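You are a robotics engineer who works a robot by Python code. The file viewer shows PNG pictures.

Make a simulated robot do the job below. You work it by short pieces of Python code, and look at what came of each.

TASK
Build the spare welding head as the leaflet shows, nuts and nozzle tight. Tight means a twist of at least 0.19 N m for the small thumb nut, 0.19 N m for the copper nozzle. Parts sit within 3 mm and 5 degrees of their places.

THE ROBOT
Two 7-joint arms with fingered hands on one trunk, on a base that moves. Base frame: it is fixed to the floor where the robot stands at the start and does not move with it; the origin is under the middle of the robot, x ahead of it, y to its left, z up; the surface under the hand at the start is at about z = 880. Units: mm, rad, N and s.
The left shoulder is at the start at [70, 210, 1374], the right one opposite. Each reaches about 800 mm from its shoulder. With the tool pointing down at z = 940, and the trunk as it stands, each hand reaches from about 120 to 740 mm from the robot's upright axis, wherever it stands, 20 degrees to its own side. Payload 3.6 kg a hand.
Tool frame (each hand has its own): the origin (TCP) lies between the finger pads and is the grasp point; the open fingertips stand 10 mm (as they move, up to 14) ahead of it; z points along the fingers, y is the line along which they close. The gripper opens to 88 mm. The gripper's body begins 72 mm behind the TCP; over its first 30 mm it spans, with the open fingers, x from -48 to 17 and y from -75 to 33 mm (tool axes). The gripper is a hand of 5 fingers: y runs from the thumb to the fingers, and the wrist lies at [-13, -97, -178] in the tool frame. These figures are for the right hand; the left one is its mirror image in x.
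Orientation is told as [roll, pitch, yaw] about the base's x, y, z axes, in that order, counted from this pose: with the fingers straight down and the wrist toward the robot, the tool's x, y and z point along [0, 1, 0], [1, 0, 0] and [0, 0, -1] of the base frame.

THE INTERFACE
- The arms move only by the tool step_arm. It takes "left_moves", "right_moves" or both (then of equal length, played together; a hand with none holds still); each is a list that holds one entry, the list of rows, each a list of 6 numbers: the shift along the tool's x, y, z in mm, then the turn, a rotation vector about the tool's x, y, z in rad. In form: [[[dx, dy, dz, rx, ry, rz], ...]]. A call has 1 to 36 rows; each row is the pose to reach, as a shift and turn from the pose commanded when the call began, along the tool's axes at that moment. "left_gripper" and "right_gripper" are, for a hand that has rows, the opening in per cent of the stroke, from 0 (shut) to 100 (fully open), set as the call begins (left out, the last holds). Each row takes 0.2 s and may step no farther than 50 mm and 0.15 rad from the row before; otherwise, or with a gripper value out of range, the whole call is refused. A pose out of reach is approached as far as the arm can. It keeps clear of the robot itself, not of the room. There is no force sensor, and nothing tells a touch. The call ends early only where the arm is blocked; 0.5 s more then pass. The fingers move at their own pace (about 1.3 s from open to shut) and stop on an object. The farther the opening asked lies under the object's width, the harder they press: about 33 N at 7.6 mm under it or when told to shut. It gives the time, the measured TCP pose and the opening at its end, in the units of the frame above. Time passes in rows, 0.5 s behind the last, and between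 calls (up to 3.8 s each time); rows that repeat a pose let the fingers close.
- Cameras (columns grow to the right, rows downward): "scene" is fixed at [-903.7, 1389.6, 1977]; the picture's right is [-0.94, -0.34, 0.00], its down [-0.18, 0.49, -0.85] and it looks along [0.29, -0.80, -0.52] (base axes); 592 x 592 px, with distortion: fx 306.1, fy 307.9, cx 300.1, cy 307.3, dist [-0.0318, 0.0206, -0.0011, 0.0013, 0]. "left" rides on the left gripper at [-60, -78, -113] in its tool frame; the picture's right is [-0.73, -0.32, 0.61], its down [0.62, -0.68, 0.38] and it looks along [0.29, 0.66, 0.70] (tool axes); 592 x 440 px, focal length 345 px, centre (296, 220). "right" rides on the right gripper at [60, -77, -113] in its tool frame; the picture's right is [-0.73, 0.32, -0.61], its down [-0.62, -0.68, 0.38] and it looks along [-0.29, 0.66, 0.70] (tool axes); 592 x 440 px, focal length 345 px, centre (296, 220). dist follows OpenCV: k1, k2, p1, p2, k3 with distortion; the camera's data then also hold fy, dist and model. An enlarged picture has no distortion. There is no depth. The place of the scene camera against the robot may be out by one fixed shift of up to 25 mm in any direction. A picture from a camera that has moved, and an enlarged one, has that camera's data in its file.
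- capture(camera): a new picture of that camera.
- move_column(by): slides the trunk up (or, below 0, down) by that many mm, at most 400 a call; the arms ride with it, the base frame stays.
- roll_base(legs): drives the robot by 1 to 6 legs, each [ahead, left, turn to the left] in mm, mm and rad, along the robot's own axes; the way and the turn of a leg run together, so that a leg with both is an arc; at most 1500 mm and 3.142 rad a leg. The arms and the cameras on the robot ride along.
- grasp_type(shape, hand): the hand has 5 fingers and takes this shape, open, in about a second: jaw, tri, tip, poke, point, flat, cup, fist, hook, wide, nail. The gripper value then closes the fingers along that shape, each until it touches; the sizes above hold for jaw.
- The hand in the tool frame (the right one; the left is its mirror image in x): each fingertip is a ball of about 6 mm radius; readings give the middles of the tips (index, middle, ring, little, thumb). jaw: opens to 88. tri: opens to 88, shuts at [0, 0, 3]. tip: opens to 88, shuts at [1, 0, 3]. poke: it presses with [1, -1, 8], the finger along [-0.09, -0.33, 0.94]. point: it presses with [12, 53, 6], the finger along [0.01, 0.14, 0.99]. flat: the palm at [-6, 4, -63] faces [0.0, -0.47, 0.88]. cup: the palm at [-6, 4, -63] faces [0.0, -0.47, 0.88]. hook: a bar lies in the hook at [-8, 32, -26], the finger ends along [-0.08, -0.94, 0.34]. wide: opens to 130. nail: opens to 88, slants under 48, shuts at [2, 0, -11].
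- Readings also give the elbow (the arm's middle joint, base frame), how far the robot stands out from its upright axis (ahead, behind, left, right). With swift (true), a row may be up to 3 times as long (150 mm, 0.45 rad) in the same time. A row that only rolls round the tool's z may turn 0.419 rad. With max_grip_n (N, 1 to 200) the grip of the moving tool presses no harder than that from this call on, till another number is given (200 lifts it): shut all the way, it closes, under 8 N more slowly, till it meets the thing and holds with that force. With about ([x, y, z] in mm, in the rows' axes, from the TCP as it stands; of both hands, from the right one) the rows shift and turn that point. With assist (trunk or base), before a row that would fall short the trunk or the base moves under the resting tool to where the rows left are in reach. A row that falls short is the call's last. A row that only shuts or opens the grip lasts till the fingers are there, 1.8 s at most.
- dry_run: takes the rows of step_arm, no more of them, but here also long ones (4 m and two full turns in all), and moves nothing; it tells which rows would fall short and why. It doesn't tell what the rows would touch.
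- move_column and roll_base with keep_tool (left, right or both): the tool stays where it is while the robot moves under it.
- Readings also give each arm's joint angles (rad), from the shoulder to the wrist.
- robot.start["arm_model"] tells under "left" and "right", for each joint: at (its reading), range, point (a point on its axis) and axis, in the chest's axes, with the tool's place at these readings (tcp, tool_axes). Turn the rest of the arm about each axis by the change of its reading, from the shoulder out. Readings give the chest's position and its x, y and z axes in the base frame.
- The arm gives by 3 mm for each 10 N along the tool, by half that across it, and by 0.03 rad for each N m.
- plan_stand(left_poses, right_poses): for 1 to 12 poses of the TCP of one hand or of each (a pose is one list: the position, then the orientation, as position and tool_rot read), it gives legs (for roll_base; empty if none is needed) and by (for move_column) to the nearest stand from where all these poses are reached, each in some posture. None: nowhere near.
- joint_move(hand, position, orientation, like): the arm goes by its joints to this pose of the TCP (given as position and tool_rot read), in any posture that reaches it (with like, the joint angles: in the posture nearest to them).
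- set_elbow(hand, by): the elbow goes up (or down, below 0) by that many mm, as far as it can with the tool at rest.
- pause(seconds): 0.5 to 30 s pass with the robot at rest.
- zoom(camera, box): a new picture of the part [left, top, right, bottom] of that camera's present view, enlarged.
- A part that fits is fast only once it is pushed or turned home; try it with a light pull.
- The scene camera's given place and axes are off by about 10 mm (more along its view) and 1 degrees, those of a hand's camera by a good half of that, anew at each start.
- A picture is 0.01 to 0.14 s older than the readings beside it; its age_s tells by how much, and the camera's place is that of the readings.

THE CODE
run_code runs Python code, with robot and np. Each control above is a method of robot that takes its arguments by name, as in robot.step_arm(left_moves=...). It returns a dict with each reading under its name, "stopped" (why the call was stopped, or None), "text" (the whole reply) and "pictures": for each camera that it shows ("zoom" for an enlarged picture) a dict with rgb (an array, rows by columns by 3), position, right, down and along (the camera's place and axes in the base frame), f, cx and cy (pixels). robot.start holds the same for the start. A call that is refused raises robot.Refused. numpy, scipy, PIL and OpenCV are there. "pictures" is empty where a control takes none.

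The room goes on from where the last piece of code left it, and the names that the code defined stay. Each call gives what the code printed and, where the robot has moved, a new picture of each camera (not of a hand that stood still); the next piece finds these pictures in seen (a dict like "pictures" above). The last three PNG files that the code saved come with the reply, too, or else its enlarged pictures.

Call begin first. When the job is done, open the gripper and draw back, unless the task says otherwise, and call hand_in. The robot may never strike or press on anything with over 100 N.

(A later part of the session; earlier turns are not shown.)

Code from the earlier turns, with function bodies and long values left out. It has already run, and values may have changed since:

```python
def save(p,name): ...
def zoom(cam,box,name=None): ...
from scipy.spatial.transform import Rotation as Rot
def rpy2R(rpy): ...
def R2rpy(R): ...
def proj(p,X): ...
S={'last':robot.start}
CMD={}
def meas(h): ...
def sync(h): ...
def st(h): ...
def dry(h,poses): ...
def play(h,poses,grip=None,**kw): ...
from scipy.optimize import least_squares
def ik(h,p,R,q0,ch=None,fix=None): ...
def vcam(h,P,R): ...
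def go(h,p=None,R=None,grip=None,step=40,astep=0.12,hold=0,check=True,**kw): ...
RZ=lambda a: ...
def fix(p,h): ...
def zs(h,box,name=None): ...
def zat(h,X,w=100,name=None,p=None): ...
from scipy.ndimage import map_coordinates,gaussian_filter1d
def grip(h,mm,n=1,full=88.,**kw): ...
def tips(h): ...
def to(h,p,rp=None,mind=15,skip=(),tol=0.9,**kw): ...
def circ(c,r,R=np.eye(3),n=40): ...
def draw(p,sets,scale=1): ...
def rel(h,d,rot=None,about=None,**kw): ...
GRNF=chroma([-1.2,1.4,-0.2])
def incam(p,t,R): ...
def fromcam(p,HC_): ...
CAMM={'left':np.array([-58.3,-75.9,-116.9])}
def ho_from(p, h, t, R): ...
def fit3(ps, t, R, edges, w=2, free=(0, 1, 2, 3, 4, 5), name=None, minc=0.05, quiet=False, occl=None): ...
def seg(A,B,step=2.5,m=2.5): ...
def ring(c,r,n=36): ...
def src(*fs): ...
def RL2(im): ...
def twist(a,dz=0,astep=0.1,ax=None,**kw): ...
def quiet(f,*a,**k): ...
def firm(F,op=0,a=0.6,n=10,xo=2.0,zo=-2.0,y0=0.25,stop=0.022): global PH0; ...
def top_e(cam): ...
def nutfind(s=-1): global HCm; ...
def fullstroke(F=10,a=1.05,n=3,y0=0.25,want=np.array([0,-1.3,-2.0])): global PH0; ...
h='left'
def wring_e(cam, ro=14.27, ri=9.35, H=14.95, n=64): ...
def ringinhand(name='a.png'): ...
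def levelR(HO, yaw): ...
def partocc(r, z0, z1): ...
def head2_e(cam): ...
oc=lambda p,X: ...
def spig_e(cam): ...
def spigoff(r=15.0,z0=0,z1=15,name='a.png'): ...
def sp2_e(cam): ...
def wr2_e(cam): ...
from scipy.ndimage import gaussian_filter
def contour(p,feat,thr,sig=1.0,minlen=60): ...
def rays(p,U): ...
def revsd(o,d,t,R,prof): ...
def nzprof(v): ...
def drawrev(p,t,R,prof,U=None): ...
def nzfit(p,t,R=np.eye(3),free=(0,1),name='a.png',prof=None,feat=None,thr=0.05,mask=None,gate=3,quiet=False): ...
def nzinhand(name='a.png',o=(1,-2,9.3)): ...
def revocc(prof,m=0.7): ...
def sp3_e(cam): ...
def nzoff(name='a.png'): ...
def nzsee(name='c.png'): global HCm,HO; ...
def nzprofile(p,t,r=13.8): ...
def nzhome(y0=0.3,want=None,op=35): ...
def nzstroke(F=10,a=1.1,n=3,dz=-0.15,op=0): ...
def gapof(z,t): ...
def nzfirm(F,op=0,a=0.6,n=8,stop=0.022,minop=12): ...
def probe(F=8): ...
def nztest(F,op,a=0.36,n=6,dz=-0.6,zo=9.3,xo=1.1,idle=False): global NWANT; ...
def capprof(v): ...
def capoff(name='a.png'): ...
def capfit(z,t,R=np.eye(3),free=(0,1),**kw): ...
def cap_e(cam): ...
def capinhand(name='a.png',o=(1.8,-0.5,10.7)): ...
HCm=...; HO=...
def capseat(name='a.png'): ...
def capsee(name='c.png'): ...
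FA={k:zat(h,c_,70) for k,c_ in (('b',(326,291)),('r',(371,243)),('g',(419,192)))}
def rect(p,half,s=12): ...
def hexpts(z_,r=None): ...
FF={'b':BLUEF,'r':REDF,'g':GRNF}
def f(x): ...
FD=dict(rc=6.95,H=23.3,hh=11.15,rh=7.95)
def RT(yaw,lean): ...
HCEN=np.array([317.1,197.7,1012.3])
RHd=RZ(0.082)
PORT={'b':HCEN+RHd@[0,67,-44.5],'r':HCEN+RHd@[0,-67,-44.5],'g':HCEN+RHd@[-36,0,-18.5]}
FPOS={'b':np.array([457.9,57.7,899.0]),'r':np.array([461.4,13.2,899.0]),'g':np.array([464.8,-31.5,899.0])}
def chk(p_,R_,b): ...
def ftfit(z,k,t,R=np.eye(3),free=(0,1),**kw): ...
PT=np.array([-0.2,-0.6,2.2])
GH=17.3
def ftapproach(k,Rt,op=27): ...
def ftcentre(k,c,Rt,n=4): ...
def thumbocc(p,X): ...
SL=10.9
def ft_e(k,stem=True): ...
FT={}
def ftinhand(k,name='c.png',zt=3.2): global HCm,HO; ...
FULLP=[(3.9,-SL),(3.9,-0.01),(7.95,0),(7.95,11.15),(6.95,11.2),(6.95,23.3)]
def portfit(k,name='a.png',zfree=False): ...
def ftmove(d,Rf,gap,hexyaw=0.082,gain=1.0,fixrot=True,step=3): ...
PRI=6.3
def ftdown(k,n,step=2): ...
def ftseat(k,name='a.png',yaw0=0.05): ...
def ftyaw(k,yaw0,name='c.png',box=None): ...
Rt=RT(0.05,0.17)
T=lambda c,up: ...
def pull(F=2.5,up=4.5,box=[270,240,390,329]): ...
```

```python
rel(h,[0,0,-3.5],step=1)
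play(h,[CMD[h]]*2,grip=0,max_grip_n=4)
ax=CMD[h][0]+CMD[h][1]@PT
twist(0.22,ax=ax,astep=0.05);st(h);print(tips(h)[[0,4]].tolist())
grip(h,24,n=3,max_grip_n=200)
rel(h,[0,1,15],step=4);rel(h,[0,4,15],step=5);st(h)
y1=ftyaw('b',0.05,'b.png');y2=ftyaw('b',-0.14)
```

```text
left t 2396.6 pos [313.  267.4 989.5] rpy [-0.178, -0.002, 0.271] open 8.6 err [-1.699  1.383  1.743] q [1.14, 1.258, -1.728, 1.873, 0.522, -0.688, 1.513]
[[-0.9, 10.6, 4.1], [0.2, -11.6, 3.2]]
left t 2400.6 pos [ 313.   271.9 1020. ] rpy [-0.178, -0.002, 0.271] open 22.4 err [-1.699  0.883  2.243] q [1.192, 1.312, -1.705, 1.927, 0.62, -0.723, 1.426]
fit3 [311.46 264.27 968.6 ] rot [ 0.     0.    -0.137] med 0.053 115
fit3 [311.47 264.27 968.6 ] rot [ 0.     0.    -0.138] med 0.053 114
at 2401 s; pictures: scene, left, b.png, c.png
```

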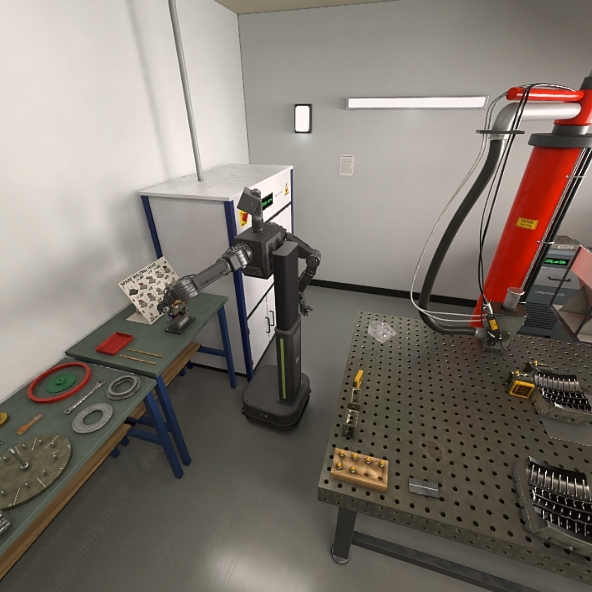

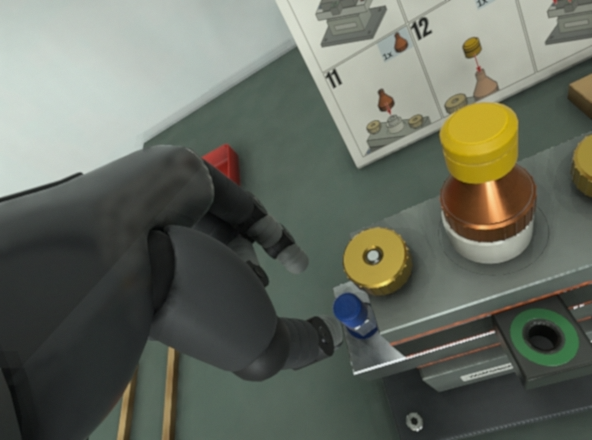

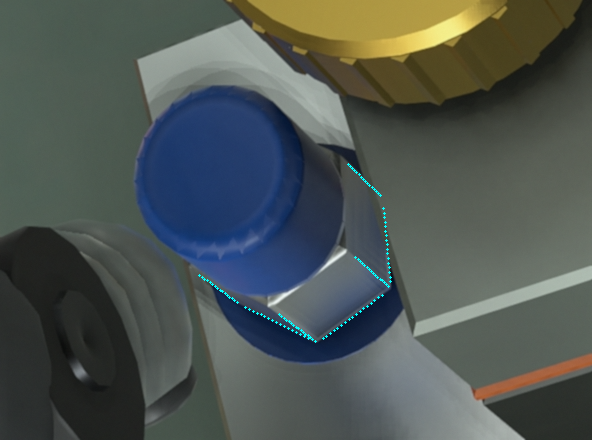

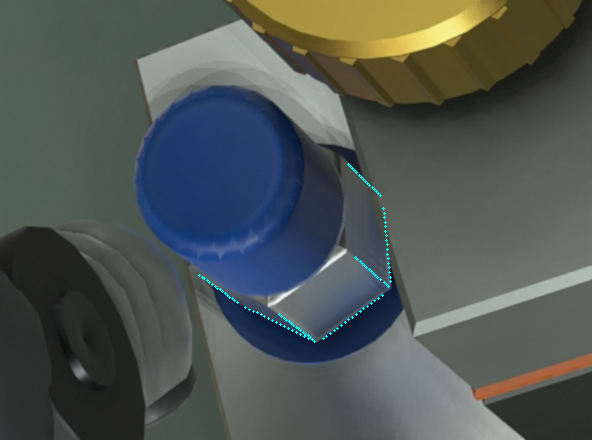

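```python
rel(h,[0,10,30],step=10);sync(h)
to(h,[312,285,1130],RT(0.1,0.1),tol=None,mind=None,step=25)
to(h,[330,100,1140],RT(-0.2,0),tol=None,mind=25,step=35)
Rg_=RT(-0.443,-0.55)
to(h,[440,-25,1050],Rg_,tol=None,mind=15,step=30,astep=0.1)
c=ftapproach('g',Rg_)
```

```text
left t 2403.6 pos [ 313.2  284.1 1131.2] rpy [-0.102, 0.006, 0.099] open 22.4 err [ 1.2 -0.9  1.2] q [1.398, 1.433, -1.567, 2.023, 1.058, -0.904, 0.895]
left t 2405.3 pos [ 331.6   98.7 1139.6] rpy [0.003, 0.008, -0.195] open 22.4 err [ 1.6 -1.3 -0.4] q [1.508, 0.969, -1.634, 2.089, 0.929, -1.138, 1.072]
left t 2408.1 pos [ 441.7  -24.8 1048.7] rpy [0.552, 0.004, -0.44] open 22.4 err [ 1.7  0.2 -1.3] q [1.405, 0.232, -1.847, 1.386, 0.586, -1.192, 0.885]
left t 2409.6 pos [465.3 -32.4 961.4] rpy [0.551, 0.008, -0.439] open 24.6 err [ 0.378  0.242 -1.88 ] q [1.244, 0.075, -1.901, 1.005, 0.52, -0.977, 0.883]
left t 2410.5 pos [465.  -32.5 936.5] rpy [0.551, 0.006, -0.439] open 24.6 err [ 0.078  0.142 -1.78 ] q [1.187, 0.038, -1.906, 0.908, 0.485, -0.923, 0.89]
rev [462.25 -32.14 899.  ] tilt [0. 0.] med 0.132 276 294
left t 2412.7 pos [461.9 -32.9 924.7] rpy [0.551, -0.006, -0.449] open 24.6 err [-0.474  0.383  0.42 ] q [1.159, 0.031, -1.909, 0.883, 0.443, -0.897, 0.915]
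in tool [-1.02 -0.03  0.97] [1.9  3.73 7.85]
in tool [-1.25 -0.75 -0.01] [1.62 2.89 6.68]
in tool [-1.4  -1.89 -0.36] [1.46 1.7  6.31]
left t 2414.7 pos [464.1 -32.6 916.7] rpy [0.552, -0.007, -0.448] open 24.6 err [-0.838  0.797 -0.557] q [1.14, 0.009, -1.909, 0.824, 0.442, -0.867, 0.904]
at 2415 s; pictures: scene, left, a.png
```

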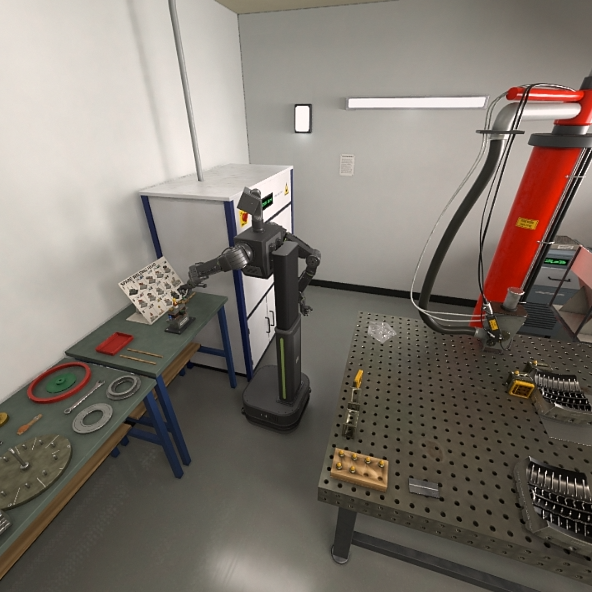

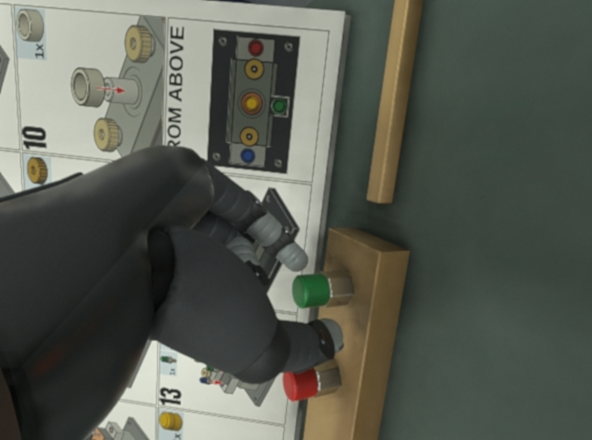

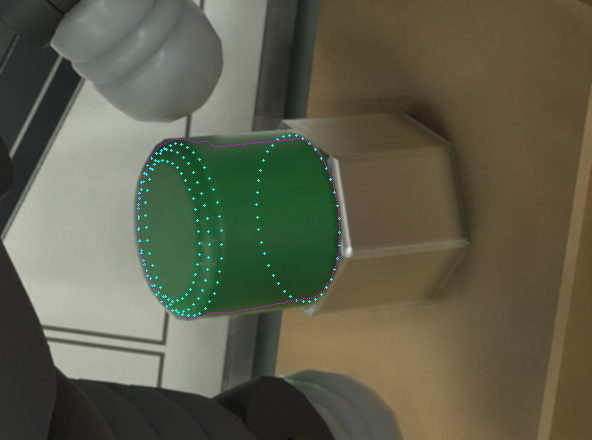

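```python
def ftl_e(stem=False):
    def E_(cam):
        u=cam[:2]/np.linalg.norm(cam[:2]);E=[];rc,H,hh,rh=FD['rc'],FD['H'],FD['hh'],FD['rh']
        P,T=ring((0,0,H-0.2),rc-0.7,60);kk=(P[:,:2]@u)<-2.5;E.append((P[kk],T[kk],None,1))
        al=np.arccos(rc/np.linalg.norm(cam[:2]))
        for s in (1,-1):
            d=RZ(s*al)@np.r_[u,0];E.append(seg(d*rc+[0,0,hh+1],d*rc+[0,0,H-1.5],0.5,0)+(None,1))
        V=hexpts(0);vis=[((V[i]+V[(i+1)%6])/2)@(cam-(V[i]+V[(i+1)%6])/2)>0 for i in range(6)]
        for i in range(6):
            if vis[i]: E.append(seg(V[i]+[0,0,0.1],V[(i+1)%6]+[0,0,0.1],0.5,0.6)+(None,1))
            if vis[i] or vis[i-1]: E.append(seg(V[i],V[i]+[0,0,hh],0.6,0.8)+(None,1))
        if stem:
            P,T=ring((0,0,-SL+0.3),3.8,60);kk=(P[:,:2]@u)>1.5;E.append((P[kk],T[kk],None,1.5))
            for s in (1,-1):
                d=RZ(s*np.pi/2)@np.r_[u,0];E.append(seg(d*3.95+[0,0,-SL+1],d*3.95+[0,0,-4.5],0.4,0)+(None,1.5))
        return E
    return E_
z=zat(h,c+[0,0,12],110)
t,R=fit3([z],c,RZ(0.067),ftl_e(),w=1.0,free=(0,1,5),minc=0.03)
t2,R=fit3([z],t,R,ftl_e(),w=0.7,free=(0,1,2,5),minc=0.03,name='a.png')
print(ho_from(z,h,t+[0,0,GH],R)[0].round(2),ho_from(z,h,t2+[0,0,GH],R)[0].round(2))
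for k in 'brg':
    t3,R3=fit3([FA[k]],FPOS[k],RZ(0.067),ftl_e(),w=0.7,free=(0,1,2,5),minc=0.03)
```

```text
fit3 [462.11 -34.12 899.  ] rot [0.    0.    0.068] med 0.134 167
fit3 [463.47 -33.37 897.98] rot [0.    0.    0.062] med 0.079 166
[-1.92 -2.66 -0.68] [-1.37 -1.76  0.86]
fit3 [457.47  57.66 900.01] rot [0.    0.    0.081] med 0.087 164
fit3 [459.04  12.86 902.47] rot [0.   0.   0.14] med 0.1 167
fit3 [463.71 -31.24 901.12] rot [0.    0.    0.018] med 0.087 168
at 2415 s; pictures: a.png
```

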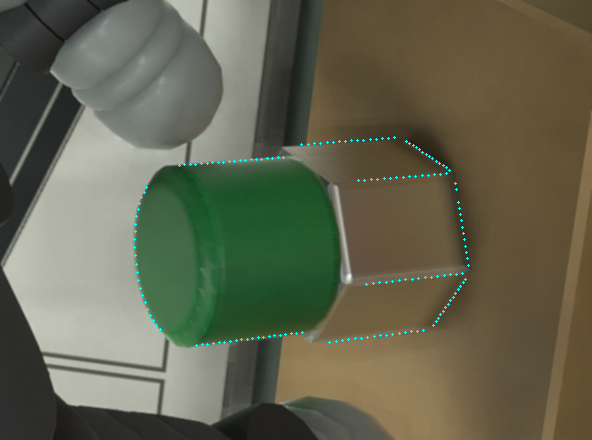

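```python
Rh_=rpy2R([0,0,-0.443])
rel(h,Rh_@[-1.3,-0.8,0]+[0,0,0.3],step=2)
z=zat(h,c+[0,0,12],110);t2,R=fit3([z],t2,R,ftl_e(),w=1.5,free=(0,1,5),minc=0.03,quiet=True);t2,R=fit3([z],t2,R,ftl_e(),w=0.7,free=(0,1,2,5),minc=0.03);print(ho_from(z,h,t2+[0,0,GH],R)[0].round(2))
play(h,[CMD[h]]*4,grip=0,max_grip_n=6);st(h);print(tips(h)[[0,4]].tolist())
z0=zs(h,[265,245,405,349])
rel(h,[0,0,8],step=2);st(h);za=zs(h,[265,245,405,349])
rel(h,[0,0,17],step=4);st(h);zb=zs(h,[265,245,405,349])
save(np.hstack([z0['rgb'],za['rgb'],zb['rgb']]),'a.png')
```

```text
fit3 [463.09 -33.86 898.39] rot [0.    0.    0.063] med 0.059 161
[-0.38 -1.05  1.51]
left t 2417.5 pos [463.  -32.5 915.7] rpy [0.552, -0.006, -0.449] open 10.2 err [-0.658  1.728 -1.857] q [1.14, 0.014, -1.909, 0.838, 0.436, -0.874, 0.911]
[[-1.3, 9.9, 4.0], [-0.4, -12.9, 1.8]]
left t 2418.7 pos [462.8 -32.9 925.8] rpy [0.55, -0.007, -0.448] open 10.3 err [-0.858  1.328  0.243] q [1.157, 0.031, -1.902, 0.883, 0.44, -0.899, 0.909]
left t 2420.4 pos [463.6 -32.6 943.3] rpy [0.551, -0.006, -0.447] open 10.3 err [-0.058  1.628  0.743] q [1.19, 0.066, -1.885, 0.963, 0.454, -0.944, 0.897]
at 2420 s; pictures: scene, left, a.png
```

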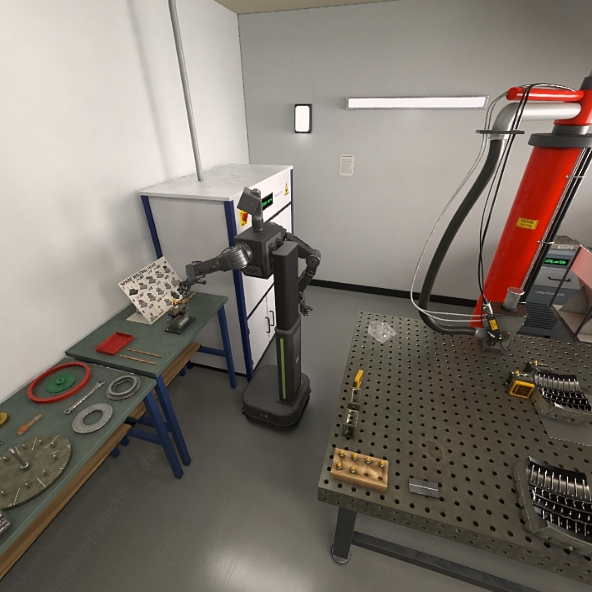

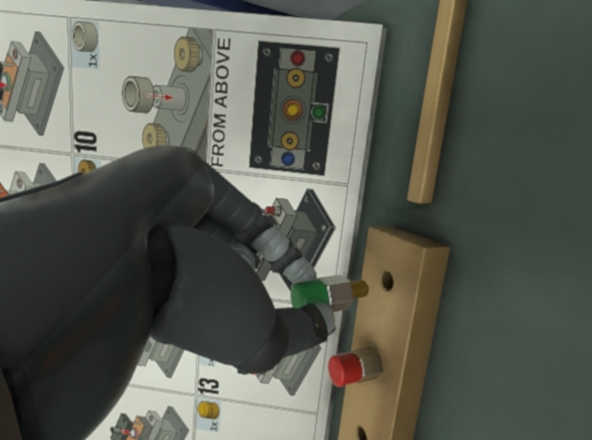

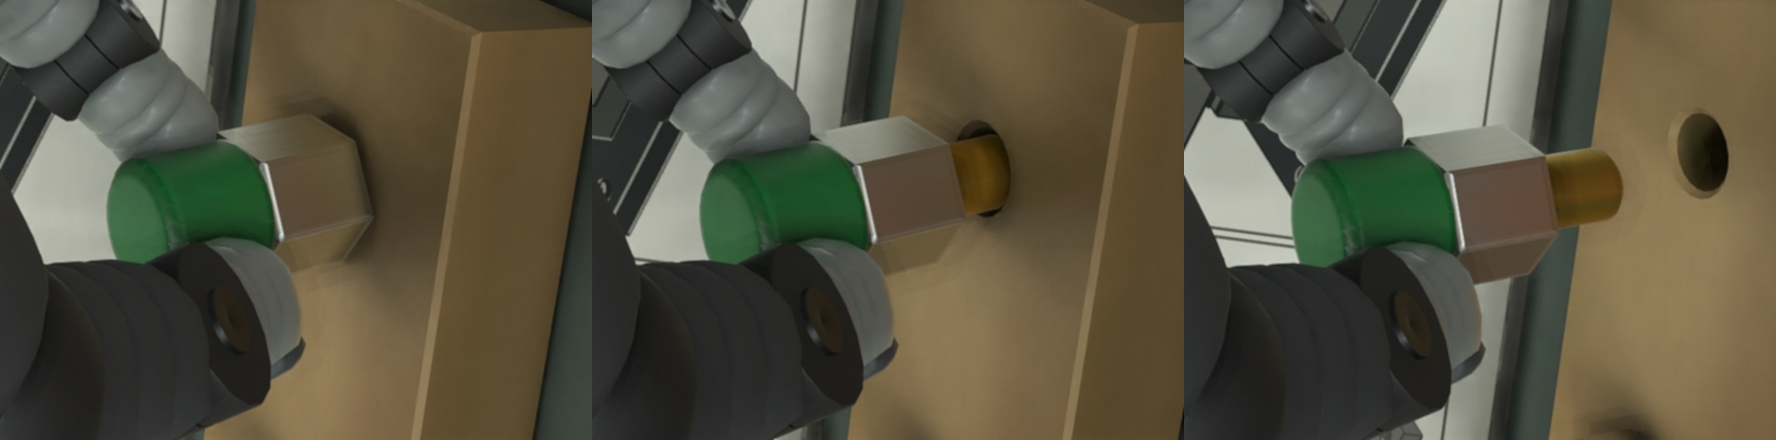

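```python
def ftinhand2(k,name='c.png',yt=-1.7):
    global HO,HCm
    box=[265,245,405,349];z=zs(h,box);z['box']=box;Pc=z['position']-z['R']@CAMM[h]
    if k in FT: R=z['R']@FT[k][1];t=Pc+z['R']@FT[k][0]
    else: R=z['R']@FT['R0'];t=Pc+z['R']@[-0.5,-1.5,1.8]-R@[0,0,GH]
    t,R=fit3([z],t,R,ftl_e(True),w=2.0,free=(0,1,2,3,4,5),occl=thumbocc,minc=0.03,quiet=True)
    t,R=fit3([z],t,R,ftl_e(True),w=0.7,free=(0,1,2,3,4,5),occl=thumbocc,minc=0.03,name=name,quiet=True)
    g=t+R@[0,0,GH];v=g-z['position'];o=ho_from(z,h,g,R)[0];t=t+v*0.5*(yt-o[1])/(z['R'].T@v)[1]
    HO=ho_from(z,h,t,R);HCm=incam(z,t,R);FT[k]=HO
    print('raw',o.round(2),'grip pt',(HO[0]+HO[1]@[0,0,GH]).round(2),'stem end',(HO[0]+HO[1]@[0,0,-SL]).round(2),'world rot',Rot.from_matrix(R).as_euler('xyz').round(3));return z
FT['R0']=Rg_.T@RZ(0.067)
ftinhand2('g');ftinhand2('g')
```

```text
raw [ 0.64 -4.01  0.14] grip pt [ 1.59 -2.85  2.02] stem end [-14.4   -2.03  25.23] world rot [-0.062 -0.009  0.001]
raw [ 0.66 -3.99  0.17] grip pt [ 1.6  -2.84  2.04] stem end [-14.4   -2.03  25.24] world rot [-0.063 -0.009  0.002]
at 2420 s; pictures: c.png
```

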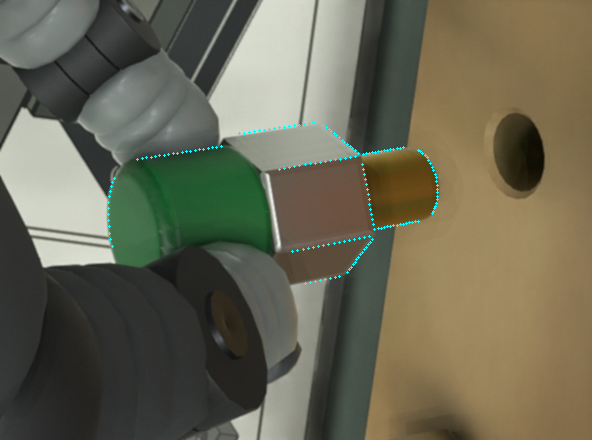

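```python
for z in (z0,za,zb):
    z['box']=[265,245,405,349];Pc=z['position']-z['R']@CAMM[h];R=RZ(0.06);t=Pc+z['R']@[0.5,-2.1,2.1]-R@[0,0,GH]
    t,R=fit3([z],t,R,ftl_e(False),w=1.5,free=(0,1,3,4,5),occl=thumbocc,minc=0.03,quiet=True)
    t,R=fit3([z],t,R,ftl_e(False),w=0.6,free=(0,1,2,3,4,5),occl=thumbocc,minc=0.03)
    print('   grip',ho_from(z,h,t+R@[0,0,GH],R)[0].round(2))
# stem from the last picture with the depth set by the pinch
g=t+R@[0,0,GH];v=g-z['position'];o=ho_from(z,h,g,R)[0];t=t+v*(-2.05-o[1])/(z['R'].T@v)[1];print(ho_from(z,h,t+R@[0,0,GH],R)[0].round(2))
U=contour(zb,lambda im:(im[...,0]-im[...,2]*2.2)/(im.sum(-1)+25),0.17,minlen=40);U=U[(U[:,0]>378)&(U[:,0]<450)&(U[:,1]>140)&(U[:,1]<240)]
def f(x): return revsd(zb['position'],rays(zb,U),t+R@[x[2],x[3],0],R,[(x[0]-0.5,-x[1]),(x[0],-x[1]+0.5),(x[0],0)])[0].tolist()+[x[2]*0.3,x[3]*0.3]
s=least_squares(f,[3.95,10.9,0,0],loss='cauchy',f_scale=0.15);print(s.x.round(2),len(U))
save(drawrev(zb,t,R,[(s.x[0],-s.x[1]+0.5),(7.95,0),(6.95,11.15),(6.95,22)],U),'a.png')
```

```text
fit3 [462.12 -33.65 899.41] rot [-0.069 -0.101  0.052] med 0.044 129
   grip [-0.09 -3.84  0.25]
fit3 [461.33 -33.29 907.14] rot [-0.064 -0.108  0.033] med 0.104 131
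   grip [ 0.31 -3.88  0.53]
fit3 [458.85 -31.04 925.17] rot [-0.044 -0.034  0.01 ] med 0.031 130
   grip [ 0.35 -4.33 -0.27]
[ 2.22 -2.05  3.45]
[ 3.1  12.71 -0.3   0.37] 81
at 2420 s; pictures: a.png
```

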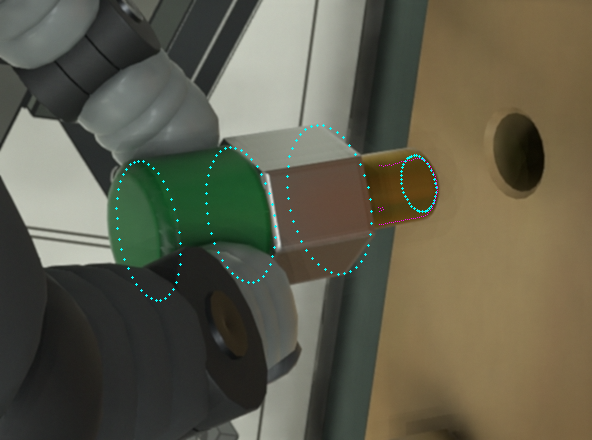

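```python
SL=11.4
ftinhand2('g')
Rpl=RZ(0.082-1.0472)@HO[1].T;print(R2rpy(Rpl))
to(h,[450,-30,1010],Rg_,tol=None,step=20,mind=None)
to(h,[330,20,1100],Rg_,tol=None,step=30,mind=15)
to(h,[235,130,1110],RZ(-0.5)@Rg_,tol=None,step=30,astep=0.08,mind=15)
to(h,[235,192,1100],Rpl,tol=None,step=30,astep=0.08,mind=10)
Pt=PORT['g']+[-12,0,SL+28]-Rpl@HO[0]
to(h,Pt,Rpl,tol=None,step=15,mind=3)
ftinhand2('g');z=zs(h,[250,150,540,365],'a.png')
```

```text
raw [ 0.31 -4.34 -0.19] grip pt [ 1.39 -3.02  1.96] stem end [-14.01  -1.47  26.13] world rot [-0.041 -0.047  0.005]
[ 0.567  0.054 -1.416]
left t 2421.6 pos [ 449.2  -27.7 1010.7] rpy [0.552, -0.007, -0.449] open 10.3 err [-0.8  2.3  0.7] q [1.33, 0.192, -1.864, 1.276, 0.518, -1.114, 0.901]
left t 2423.6 pos [ 328.1   22.8 1099.5] rpy [0.549, -0.002, -0.446] open 8.4 err [-1.9  2.8 -0.5] q [1.78, 0.412, -2.155, 2.044, 0.677, -1.332, 1.285]
left t 2426.4 pos [ 234.2  134.  1107.1] rpy [0.549, -0.008, -0.943] open 8.3 err [-0.8  4.  -2.9] q [1.833, 1.199, -2.309, 2.513, 0.316, -0.909, 0.675]
left t 2429.0 pos [ 235.6  195.3 1099.1] rpy [0.569, 0.049, -1.416] open 7.5 err [ 0.6  3.3 -0.9] q [1.906, 1.545, -2.299, 2.307, 1.271, -0.485, -0.808]
left t 2430.4 pos [ 268.6  192.7 1050.1] rpy [0.569, 0.049, -1.418] open 8.5 err [ 1.107  1.319 -1.944] q [1.705, 1.374, -2.229, 2.14, 1.189, -0.328, -0.728]
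raw [ 0.9  -3.52  1.95] grip pt [ 1.64 -2.61  3.45] stem end [-14.87  -3.52  26.91] world rot [ 0.005  0.092 -0.861]
at 2430 s; pictures: scene, left, c.png, a.png
```

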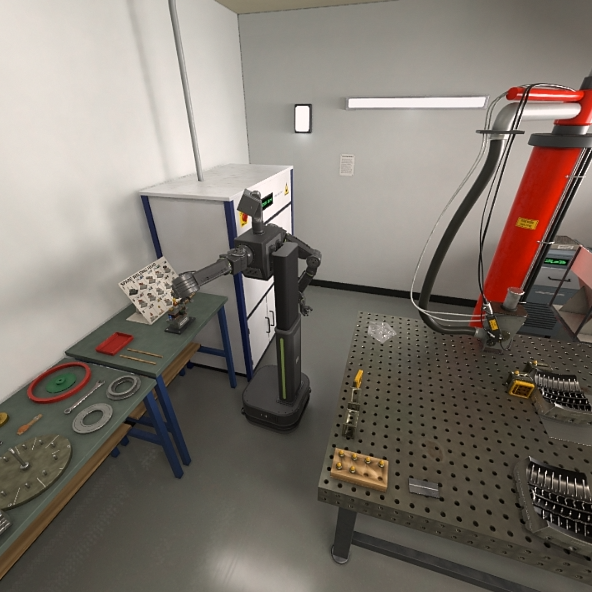

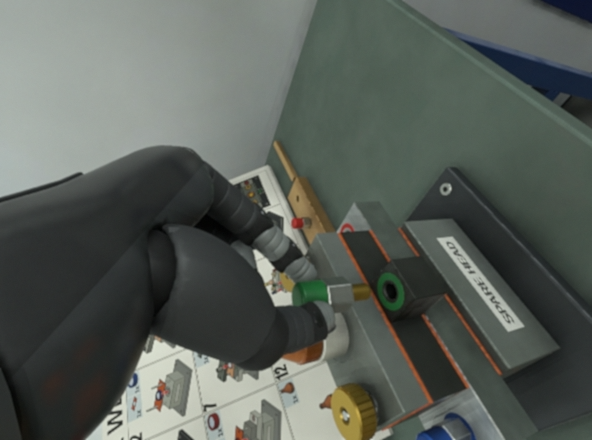

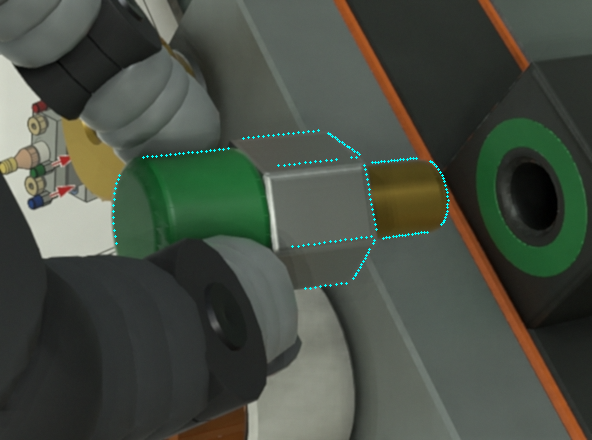

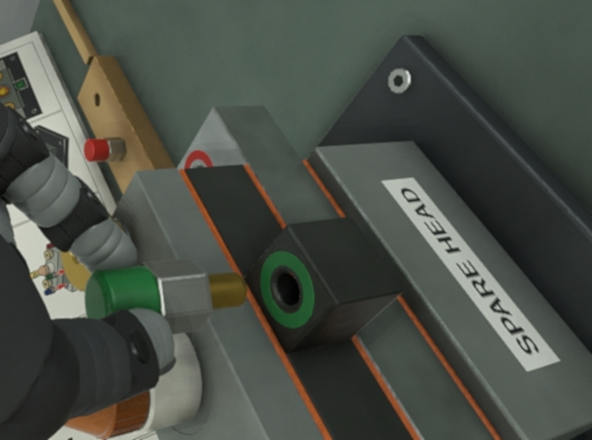

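```python
def port2(k,name='a.png'):
    P_,R_=meas(h);p0=fix(vcam(h,P_,R_),h);c=proj(p0,PORT[k]);l=int(np.clip(c[0]-50,0,492));t_=int(np.clip(c[1]-37,0,366));box=[l,t_,l+100,t_+74]
    z=zs(h,box);z['box']=box
    oc=lambda p,X:revocc([(3.9,-SL)]+FULLP[1:],0.5)(p,X)|thumbocc(p,X)
    E=lambda cam:[ring((0,0,0),9.65,96)+(FF[k],1),ring((0,0,0),PRI,64)+(FF[k],1)]
    t,R=fit3([z],PORT[k],np.eye(3),E,w=2.0,free=(0,1),occl=oc,minc=0.04,quiet=True)
    t,R=fit3([z],t,R,E,w=0.8,free=(0,1),occl=oc,minc=0.04,quiet=True)
    t2,R=fit3([z],t,R,lambda cam:E(cam)[:1],w=0.6,free=(0,1,2),occl=oc,minc=0.04,name=name,quiet=True)
    tf,Rf=fromcam(z,HCm);e=tf+Rf@[0,0,-SL];print('port',t.round(2),'free',t2.round(2),'stem off',(e-t).round(2),(e-t2).round(2),'rot',Rot.from_matrix(Rf).as_euler('xyz').round(3));return e-(t+t2)/2,Rf
d,Rf=port2('g')
ftmove(d,Rf,6,hexyaw=0.082-1.0472,step=4);st(h)
ftinhand2('g');d,Rf=port2('g')
```

```text
port [281.9  193.84 994.6 ] free [286.87 191.88 989.74] stem off [-13.21   5.57  24.39] [-18.18   7.53  29.25] rot [ 0.005  0.092 -0.861]
left t 2432.3 pos [ 281.6  190.1 1030.4] rpy [0.618, -0.032, -1.519] open 8.5 err [ 0.442  2.735 -1.022] q [1.541, 1.346, -2.122, 2.019, 1.827, -0.202, -1.461]
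raw [ 0.06 -4.4   0.38] grip pt [ 1.16 -3.05  2.59] stem end [-15.    -3.84  26.29] world rot [ 0.014 -0.014 -0.942]
port [279.81 194.58 994.6 ] free [286.65 191.01 989.12] stem off [ 3.5  -1.21  3.71] [-3.34  2.36  9.19] rot [ 0.014 -0.014 -0.942]
at 2432 s; pictures: scene, left, c.png, a.png
```

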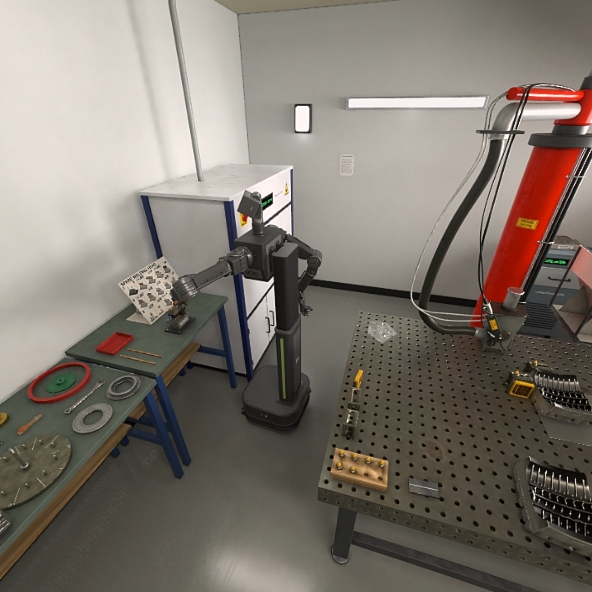

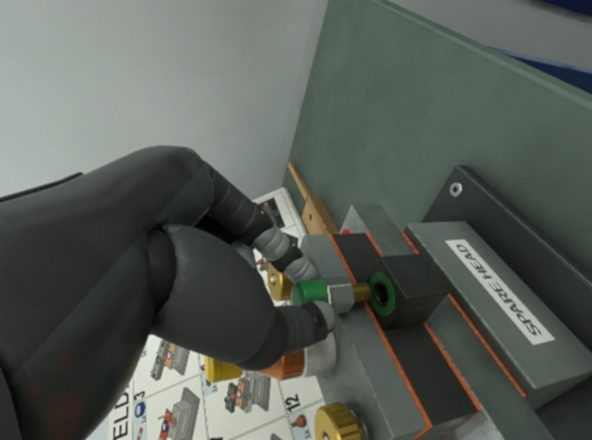

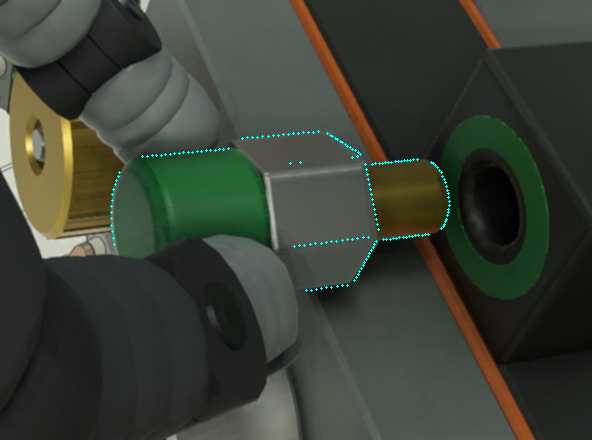

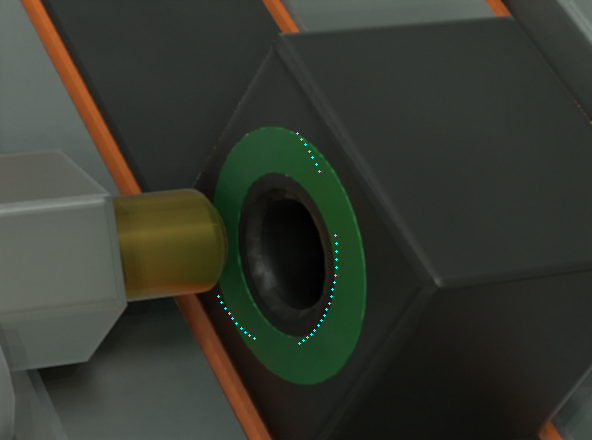

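```python
def ringinit(z,k,t0):
    im=z['rgb'].astype(float);F=gaussian_filter(FF[k](im),1.5);best=None
    N=circ((0,0,0),1.0,n=48);sx=np.array(z['right']);sy=np.array(z['down'])
    tf,Rf=fromcam(z,HCm)
    for a in np.arange(-7,7.1,0.7):
        for b in np.arange(-7,7.1,0.7):
            t=t0+a*sx+b*sy;v=[map_coordinates(F,(proj(z,t+N*r_)[:,::-1]-.5).T,order=1,mode='nearest').mean() for r_ in (5.3,7.2,8.8,10.8)]
            s=v[1]+v[2]-v[0]-v[3]
            if best is None or s>best[0]: best=(s,t)
    t=best[1];v=t-z['position'];return t+v*(t0[2]-t[2])/v[2]
def port2(k,name='a.png'):
    P_,R_=meas(h);p0=fix(vcam(h,P_,R_),h);c=proj(p0,PORT[k]);l=int(np.clip(c[0]-50,0,492));t_=int(np.clip(c[1]-37,0,366));box=[l,t_,l+100,t_+74]
    z=zs(h,box);z['box']=box
    oc=lambda p,X:revocc([(3.9,-SL)]+FULLP[1:],0.5)(p,X)|thumbocc(p,X)
    E=lambda cam:[ring((0,0,0),9.65,96)+(FF[k],1),ring((0,0,0),PRI,64)+(FF[k],1)]
    t=ringinit(z,k,PORT[k])
    t,R=fit3([z],t,np.eye(3),E,w=1.0,free=(0,1),occl=oc,minc=0.04,quiet=True)
    t2,R=fit3([z],t,R,lambda cam:E(cam)[:1],w=0.8,free=(0,1,2),occl=oc,minc=0.04,name=name,quiet=True)
    tf,Rf=fromcam(z,HCm);e=tf+Rf@[0,0,-SL];print('port',t.round(2),'free',t2.round(2),'stem off',(e-t).round(2),(e-t2).round(2),'rot',Rot.from_matrix(Rf).as_euler('xyz').round(3));return e-t2,Rf
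d,Rf=port2('g')
zw=zs(h,[290,190,592,415],'b.png');print(meas(h)[0],zw['position'])
def side_e(cam):
    E=[ring((-36,0,-18.0),9.65,60)+(GRNF,1)]
    E.append(seg((-24,-50,-0.4),(-24,50,-0.4))+(None,1))
    return E
save(draw(zw,[(circ(PORT['g'],9.65),(0,255,255)),(np.vstack([seg(HCEN+RHd@a,HCEN+RHd@b,2,0)[0] for a,b in [((-24,-52,0),(-24,52,0)),((-24,-52,0),(-24,-52,-44)),((-24,52,0),(-24,52,-44)),((-24,-79,-44),(-24,79,-44)),((-48,-12,-18),(-48,12,-18)),((-48,-12,-18),(-48,-12,-42)),((-48,12,-18),(-48,12,-42))]]),(255,0,255)),(circ(HCEN,14.27),(255,255,0))]),'b.png')
```

```text
port [278.74 198.12 994.6 ] free [278.58 198.2  994.73] stem off [ 4.56 -4.74  3.71] [ 4.73 -4.82  3.58] rot [ 0.014 -0.014 -0.942]
[ 281.6  190.1 1030.4] [ 161.329  262.109 1087.583]
at 2432 s; pictures: a.png, b.png
```

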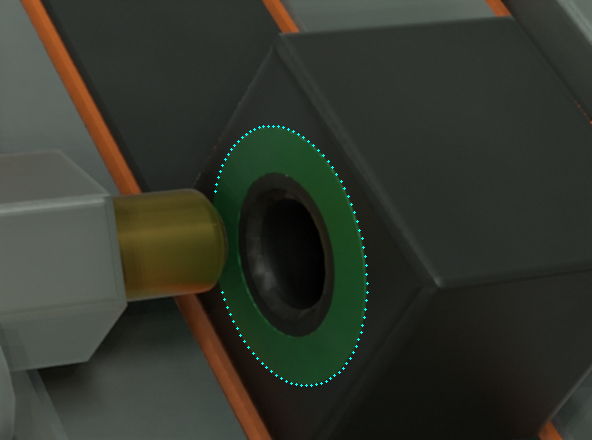

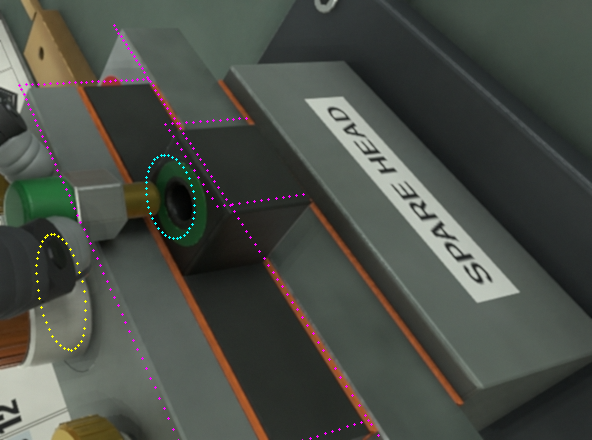

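```python
PORT['g']=np.array([278.7,198.1,994.6])
rel(h,[-4.7,4.8,1.0],step=2);st(h)
ftinhand2('g');d,Rf=port2('g')
```

```text
left t 2433.5 pos [ 277.5  193.4 1029.9] rpy [0.618, -0.032, -1.519] open 8.5 err [ 1.042  1.235 -2.522] q [1.531, 1.372, -2.108, 2.03, 1.85, -0.215, -1.497]
raw [ 0.69 -4.35  1.32] grip pt [ 1.78 -3.02  3.51] stem end [-14.39  -3.91  27.2 ] world rot [ 0.015 -0.011 -0.949]
port [281.   197.95 994.6 ] free [280.26 198.35 995.15] stem off [-0.58 -0.37  4.82] [ 0.16 -0.77  4.27] rot [ 0.015 -0.011 -0.949]
at 2434 s; pictures: scene, left, c.png, a.png
```

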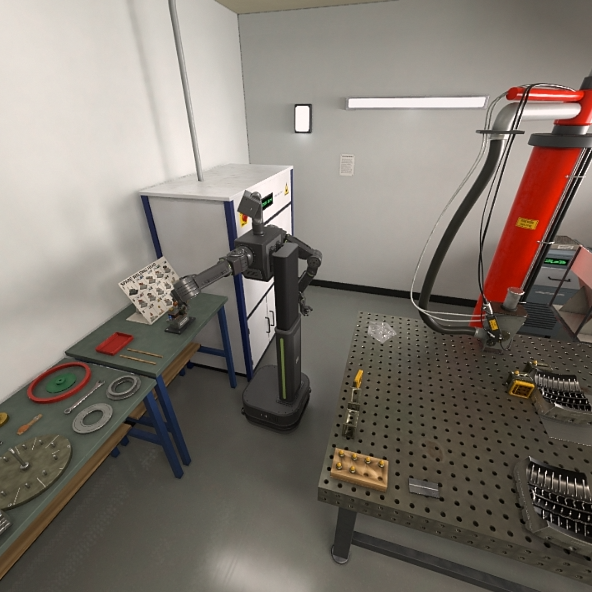

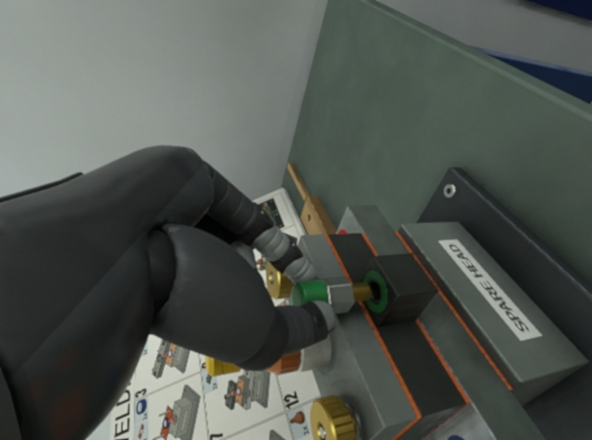

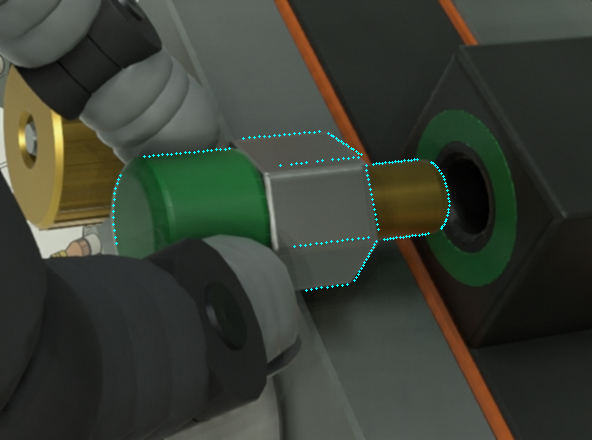

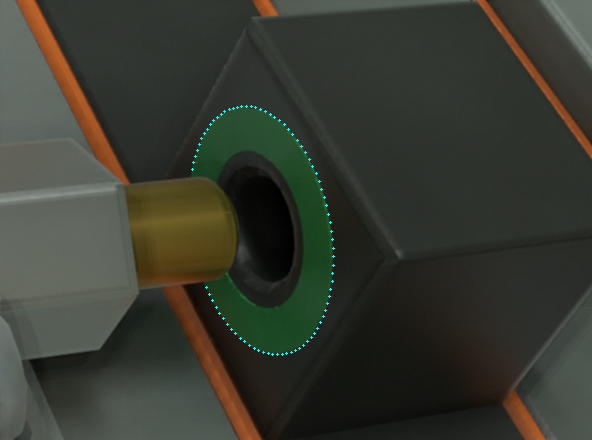

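```python
rel(h,[0.4,0.5,-2.5],step=1.3);out=[]
for i in range(3):
    rel(h,[0,0,-1.5],step=0.8);e=meas(h)[0]-CMD[h][0];print('z',meas(h)[0][2],e.round(1),S['last']['left_opening'],tips(h)[[0,4]].tolist())
    out.append(zs(h,[275,245,415,349])['rgb'])
    if S['last']['left_opening']<7 or e[2]>1.0: break
save(np.hstack(out),'a.png')
```

```text
z 1027.1 [ 0.2  1.3 -1.3] 8.7 [[-0.7, 9.2, 4.2], [-0.3, -13.0, 1.4]]
z 1025.3 [ 0.   1.9 -1.6] 0.0 [[-2.0, 3.6, 5.3], [0.6, -7.9, 3.4]]
at 2436 s; pictures: scene, left, a.png
```

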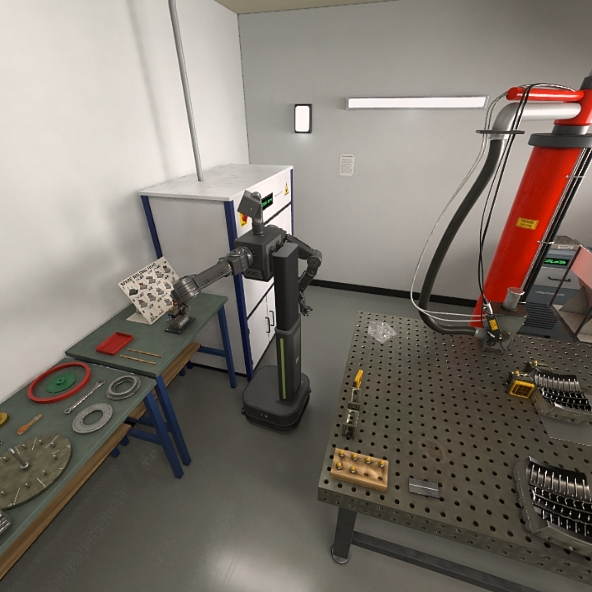

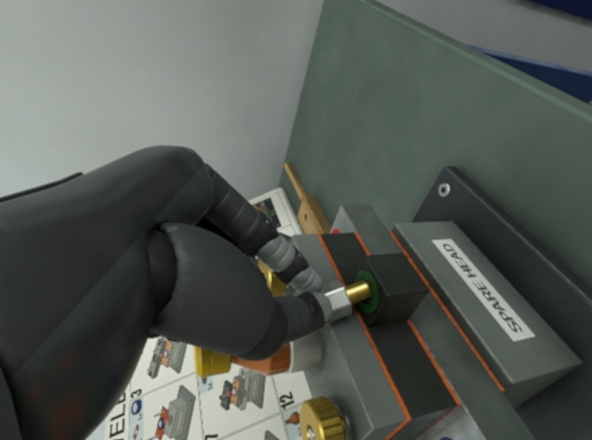

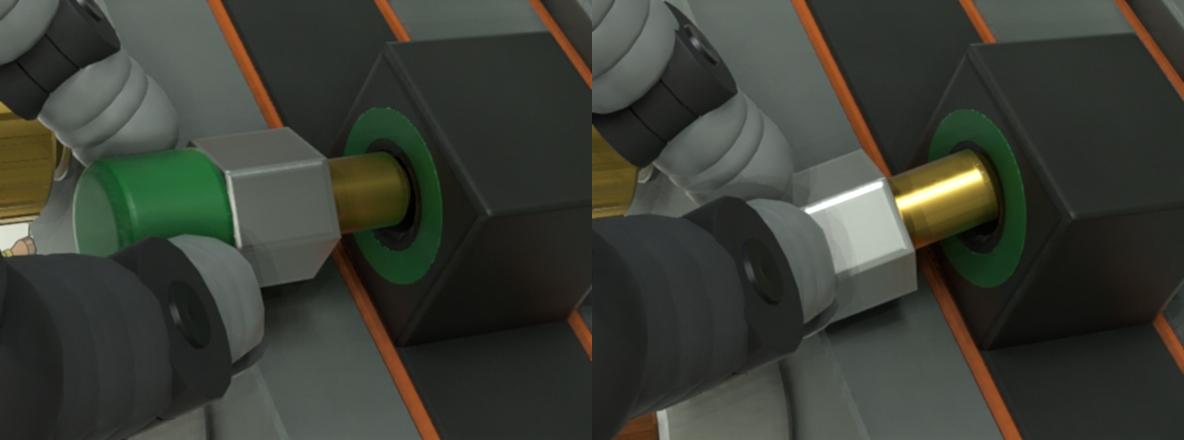

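```python
box=[290,255,390,329];z=zs(h,box,'b.png');z['box']=box
print(meas(h)[0],tips(h)[[0,4]].tolist())
zsc=zoom('scene',[160,285,200,325],'c.png')
t=ringinit(z,'g',PORT['g']);tp,_=fit3([z],t,np.eye(3),lambda cam:[ring((0,0,0),9.65,96)+(GRNF,1)],w=0.8,free=(0,1,2),minc=0.06,name='a.png')
ZG=z
```

```text
[ 276.9  194.6 1025.3] [[-2.0, 3.6, 5.3], [0.6, -7.9, 3.4]]
fit3 [279.06 198.86 995.55] rot [0. 0. 0.] med 0.038 81
at 2436 s; pictures: b.png, c.png, a.png
```

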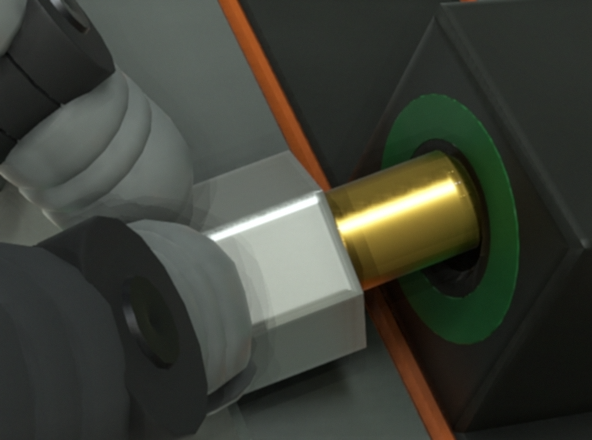

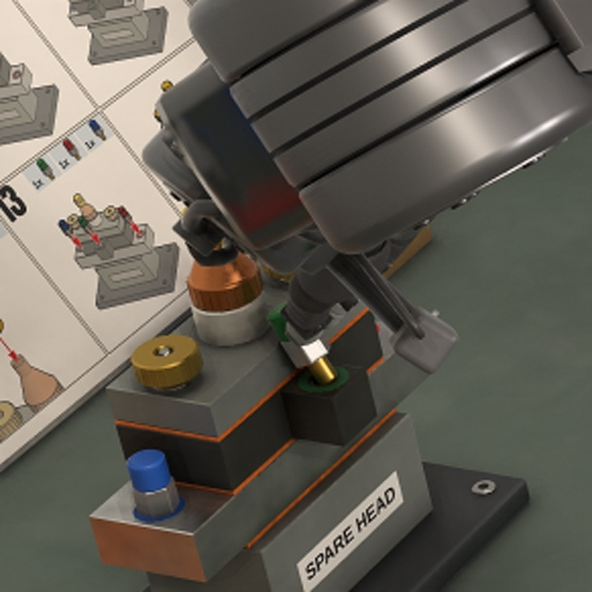

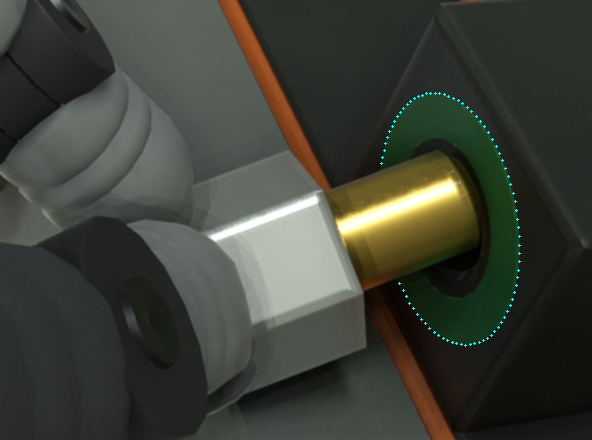

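```python
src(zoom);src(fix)
pix=np.array([(289,152),(322,192),(362,293),(366,348.)])
best=[]
for y0 in np.arange(0,1.05,0.2):
  for i0 in range(6):
   for sg in (1,-1):
    def f(x):
        R=Rot.from_rotvec([x[3],x[4],0]).as_matrix()@RZ(x[5]);V=hexpts(0)[[(i0+sg*j)%6 for j in range(4)]]@R.T+x[:3]
        e=x[:3]+R@[0,0,-SL+0.4];top=x[:3]+R@(hexpts(11.15)[(i0+sg)%6])
        u1=proj(ZG,top)-proj(ZG,V[1]);u1/=np.linalg.norm(u1);u0=np.array([210-322,236-192.]);u0/=np.linalg.norm(u0)
        return np.r_[(proj(ZG,V)-pix).ravel(),(proj(ZG,e)-[458,199])*1.0,60*(u1-u0),0.01*(x[5]-y0)]
    s=least_squares(f,np.r_[tp+[5,0,11],0,0.45,y0]);R=Rot.from_rotvec([s.x[3],s.x[4],0]).as_matrix()@RZ(s.x[5])
    V=hexpts(0)[(i0+sg)%6]@R.T
    if V@(ZG['position']-s.x[:3])>0: best.append((s.cost,s.x))
best.sort(key=lambda b:b[0]);x=best[0][1];print([round(b[0],1) for b in best[:5]],x.round(3))
R=Rot.from_rotvec([x[3],x[4],0]).as_matrix()@RZ(x[5]);t=x[:3]
t,R=fit3([ZG],t,R,ftl_e(True),w=0.6,free=(0,1,2,3,4,5),occl=lambda p,X:proj(p,X)[:,0]<255,minc=0.03,name='a.png')
print('axis',R[:,2].round(3),'stem end-port',(t+R@[0,0,-SL]-tp).round(1),'grip pt-port',(t+R@[0,0,GH]-tp).round(1))
Pc=ZG['position']-ZG['R']@CAMM[h];print('tips-port',(Pc+tips(h)[[0,4]]@ZG['R'].T-tp).round(1))
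TG_,RG_,TP_=t,R,tp
```

```text
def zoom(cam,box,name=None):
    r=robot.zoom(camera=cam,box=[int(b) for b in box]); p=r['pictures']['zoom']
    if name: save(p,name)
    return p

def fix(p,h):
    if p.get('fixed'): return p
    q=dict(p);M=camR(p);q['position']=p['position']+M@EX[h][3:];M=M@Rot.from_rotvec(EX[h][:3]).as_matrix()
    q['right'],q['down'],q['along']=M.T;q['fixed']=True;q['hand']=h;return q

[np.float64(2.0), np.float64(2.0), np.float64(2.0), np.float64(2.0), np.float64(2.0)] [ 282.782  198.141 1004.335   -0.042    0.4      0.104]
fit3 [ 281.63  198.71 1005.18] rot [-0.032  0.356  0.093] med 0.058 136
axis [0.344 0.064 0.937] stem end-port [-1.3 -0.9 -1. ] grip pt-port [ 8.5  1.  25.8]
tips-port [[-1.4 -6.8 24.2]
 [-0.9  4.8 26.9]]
at 2436 s; pictures: a.png
```

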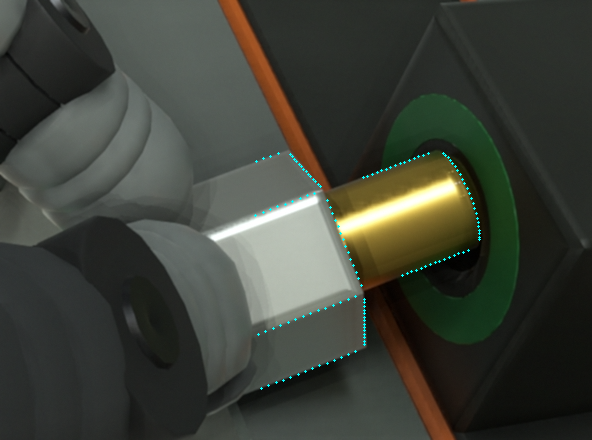

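```python
p0,Ra=CMD[h];Pc=ZG['position']-ZG['R']@CAMM[h];off=p0-Pc   # picture frame -> commanded frame
G_=TG_+RG_@[0,0,7.0]+off;E_=TG_+RG_@[0,0,-SL]+off
pg=G_-Ra@np.array([-0.4,-1.5,2.8]);print('move',(pg-p0).round(1))
q=np.array(S['last']['left_joint angles']);print(q)
ps=[(pg,Ra)]
for a in np.linspace(0.05,0.35,7):
    D=Rot.from_rotvec([0,-a,0]).as_matrix();ps.append((E_+D@(pg-E_),D@Ra));q,e=ik(h,*ps[-1],q);print(round(a,2),q.round(2),round(e,1))
print(dry(h,ps))
```

```text
move [  6.8   1.9 -10.8]
[ 1.508  1.363 -2.101  2.018  1.871 -0.204 -1.524]
0.05 [ 1.42  1.34 -2.04  1.98  1.95 -0.15 -1.65] 0.0
0.1 [ 1.37  1.36 -2.01  2.    1.96 -0.1  -1.72] 0.0
0.15 [ 1.26  1.38 -1.91  2.01  2.   -0.06 -1.81] 0.0
0.2 [ 1.04  1.39 -1.71  2.02  2.06 -0.04 -1.94] 0.0
0.25 [ 1.27  1.39 -1.98  2.03  1.42  0.08 -1.32] 0.0
0.3 [ 1.23  1.39 -1.98  2.03  1.49  0.14 -1.44] 0.0
0.35 [ 1.21  1.39 -1.98  2.03  1.51  0.2  -1.5 ] 0.0
every row is in reach
left fingertips at the last pose, as now bent (base frame): [[279.0, 192.0, 1011.0], [246.0, 201.0, 1044.0], [248.0, 204.0, 1059.0], [249.0, 205.0, 1070.0], [278.0, 204.0, 1013.0]]
at 2436 s; pictures: scene
```

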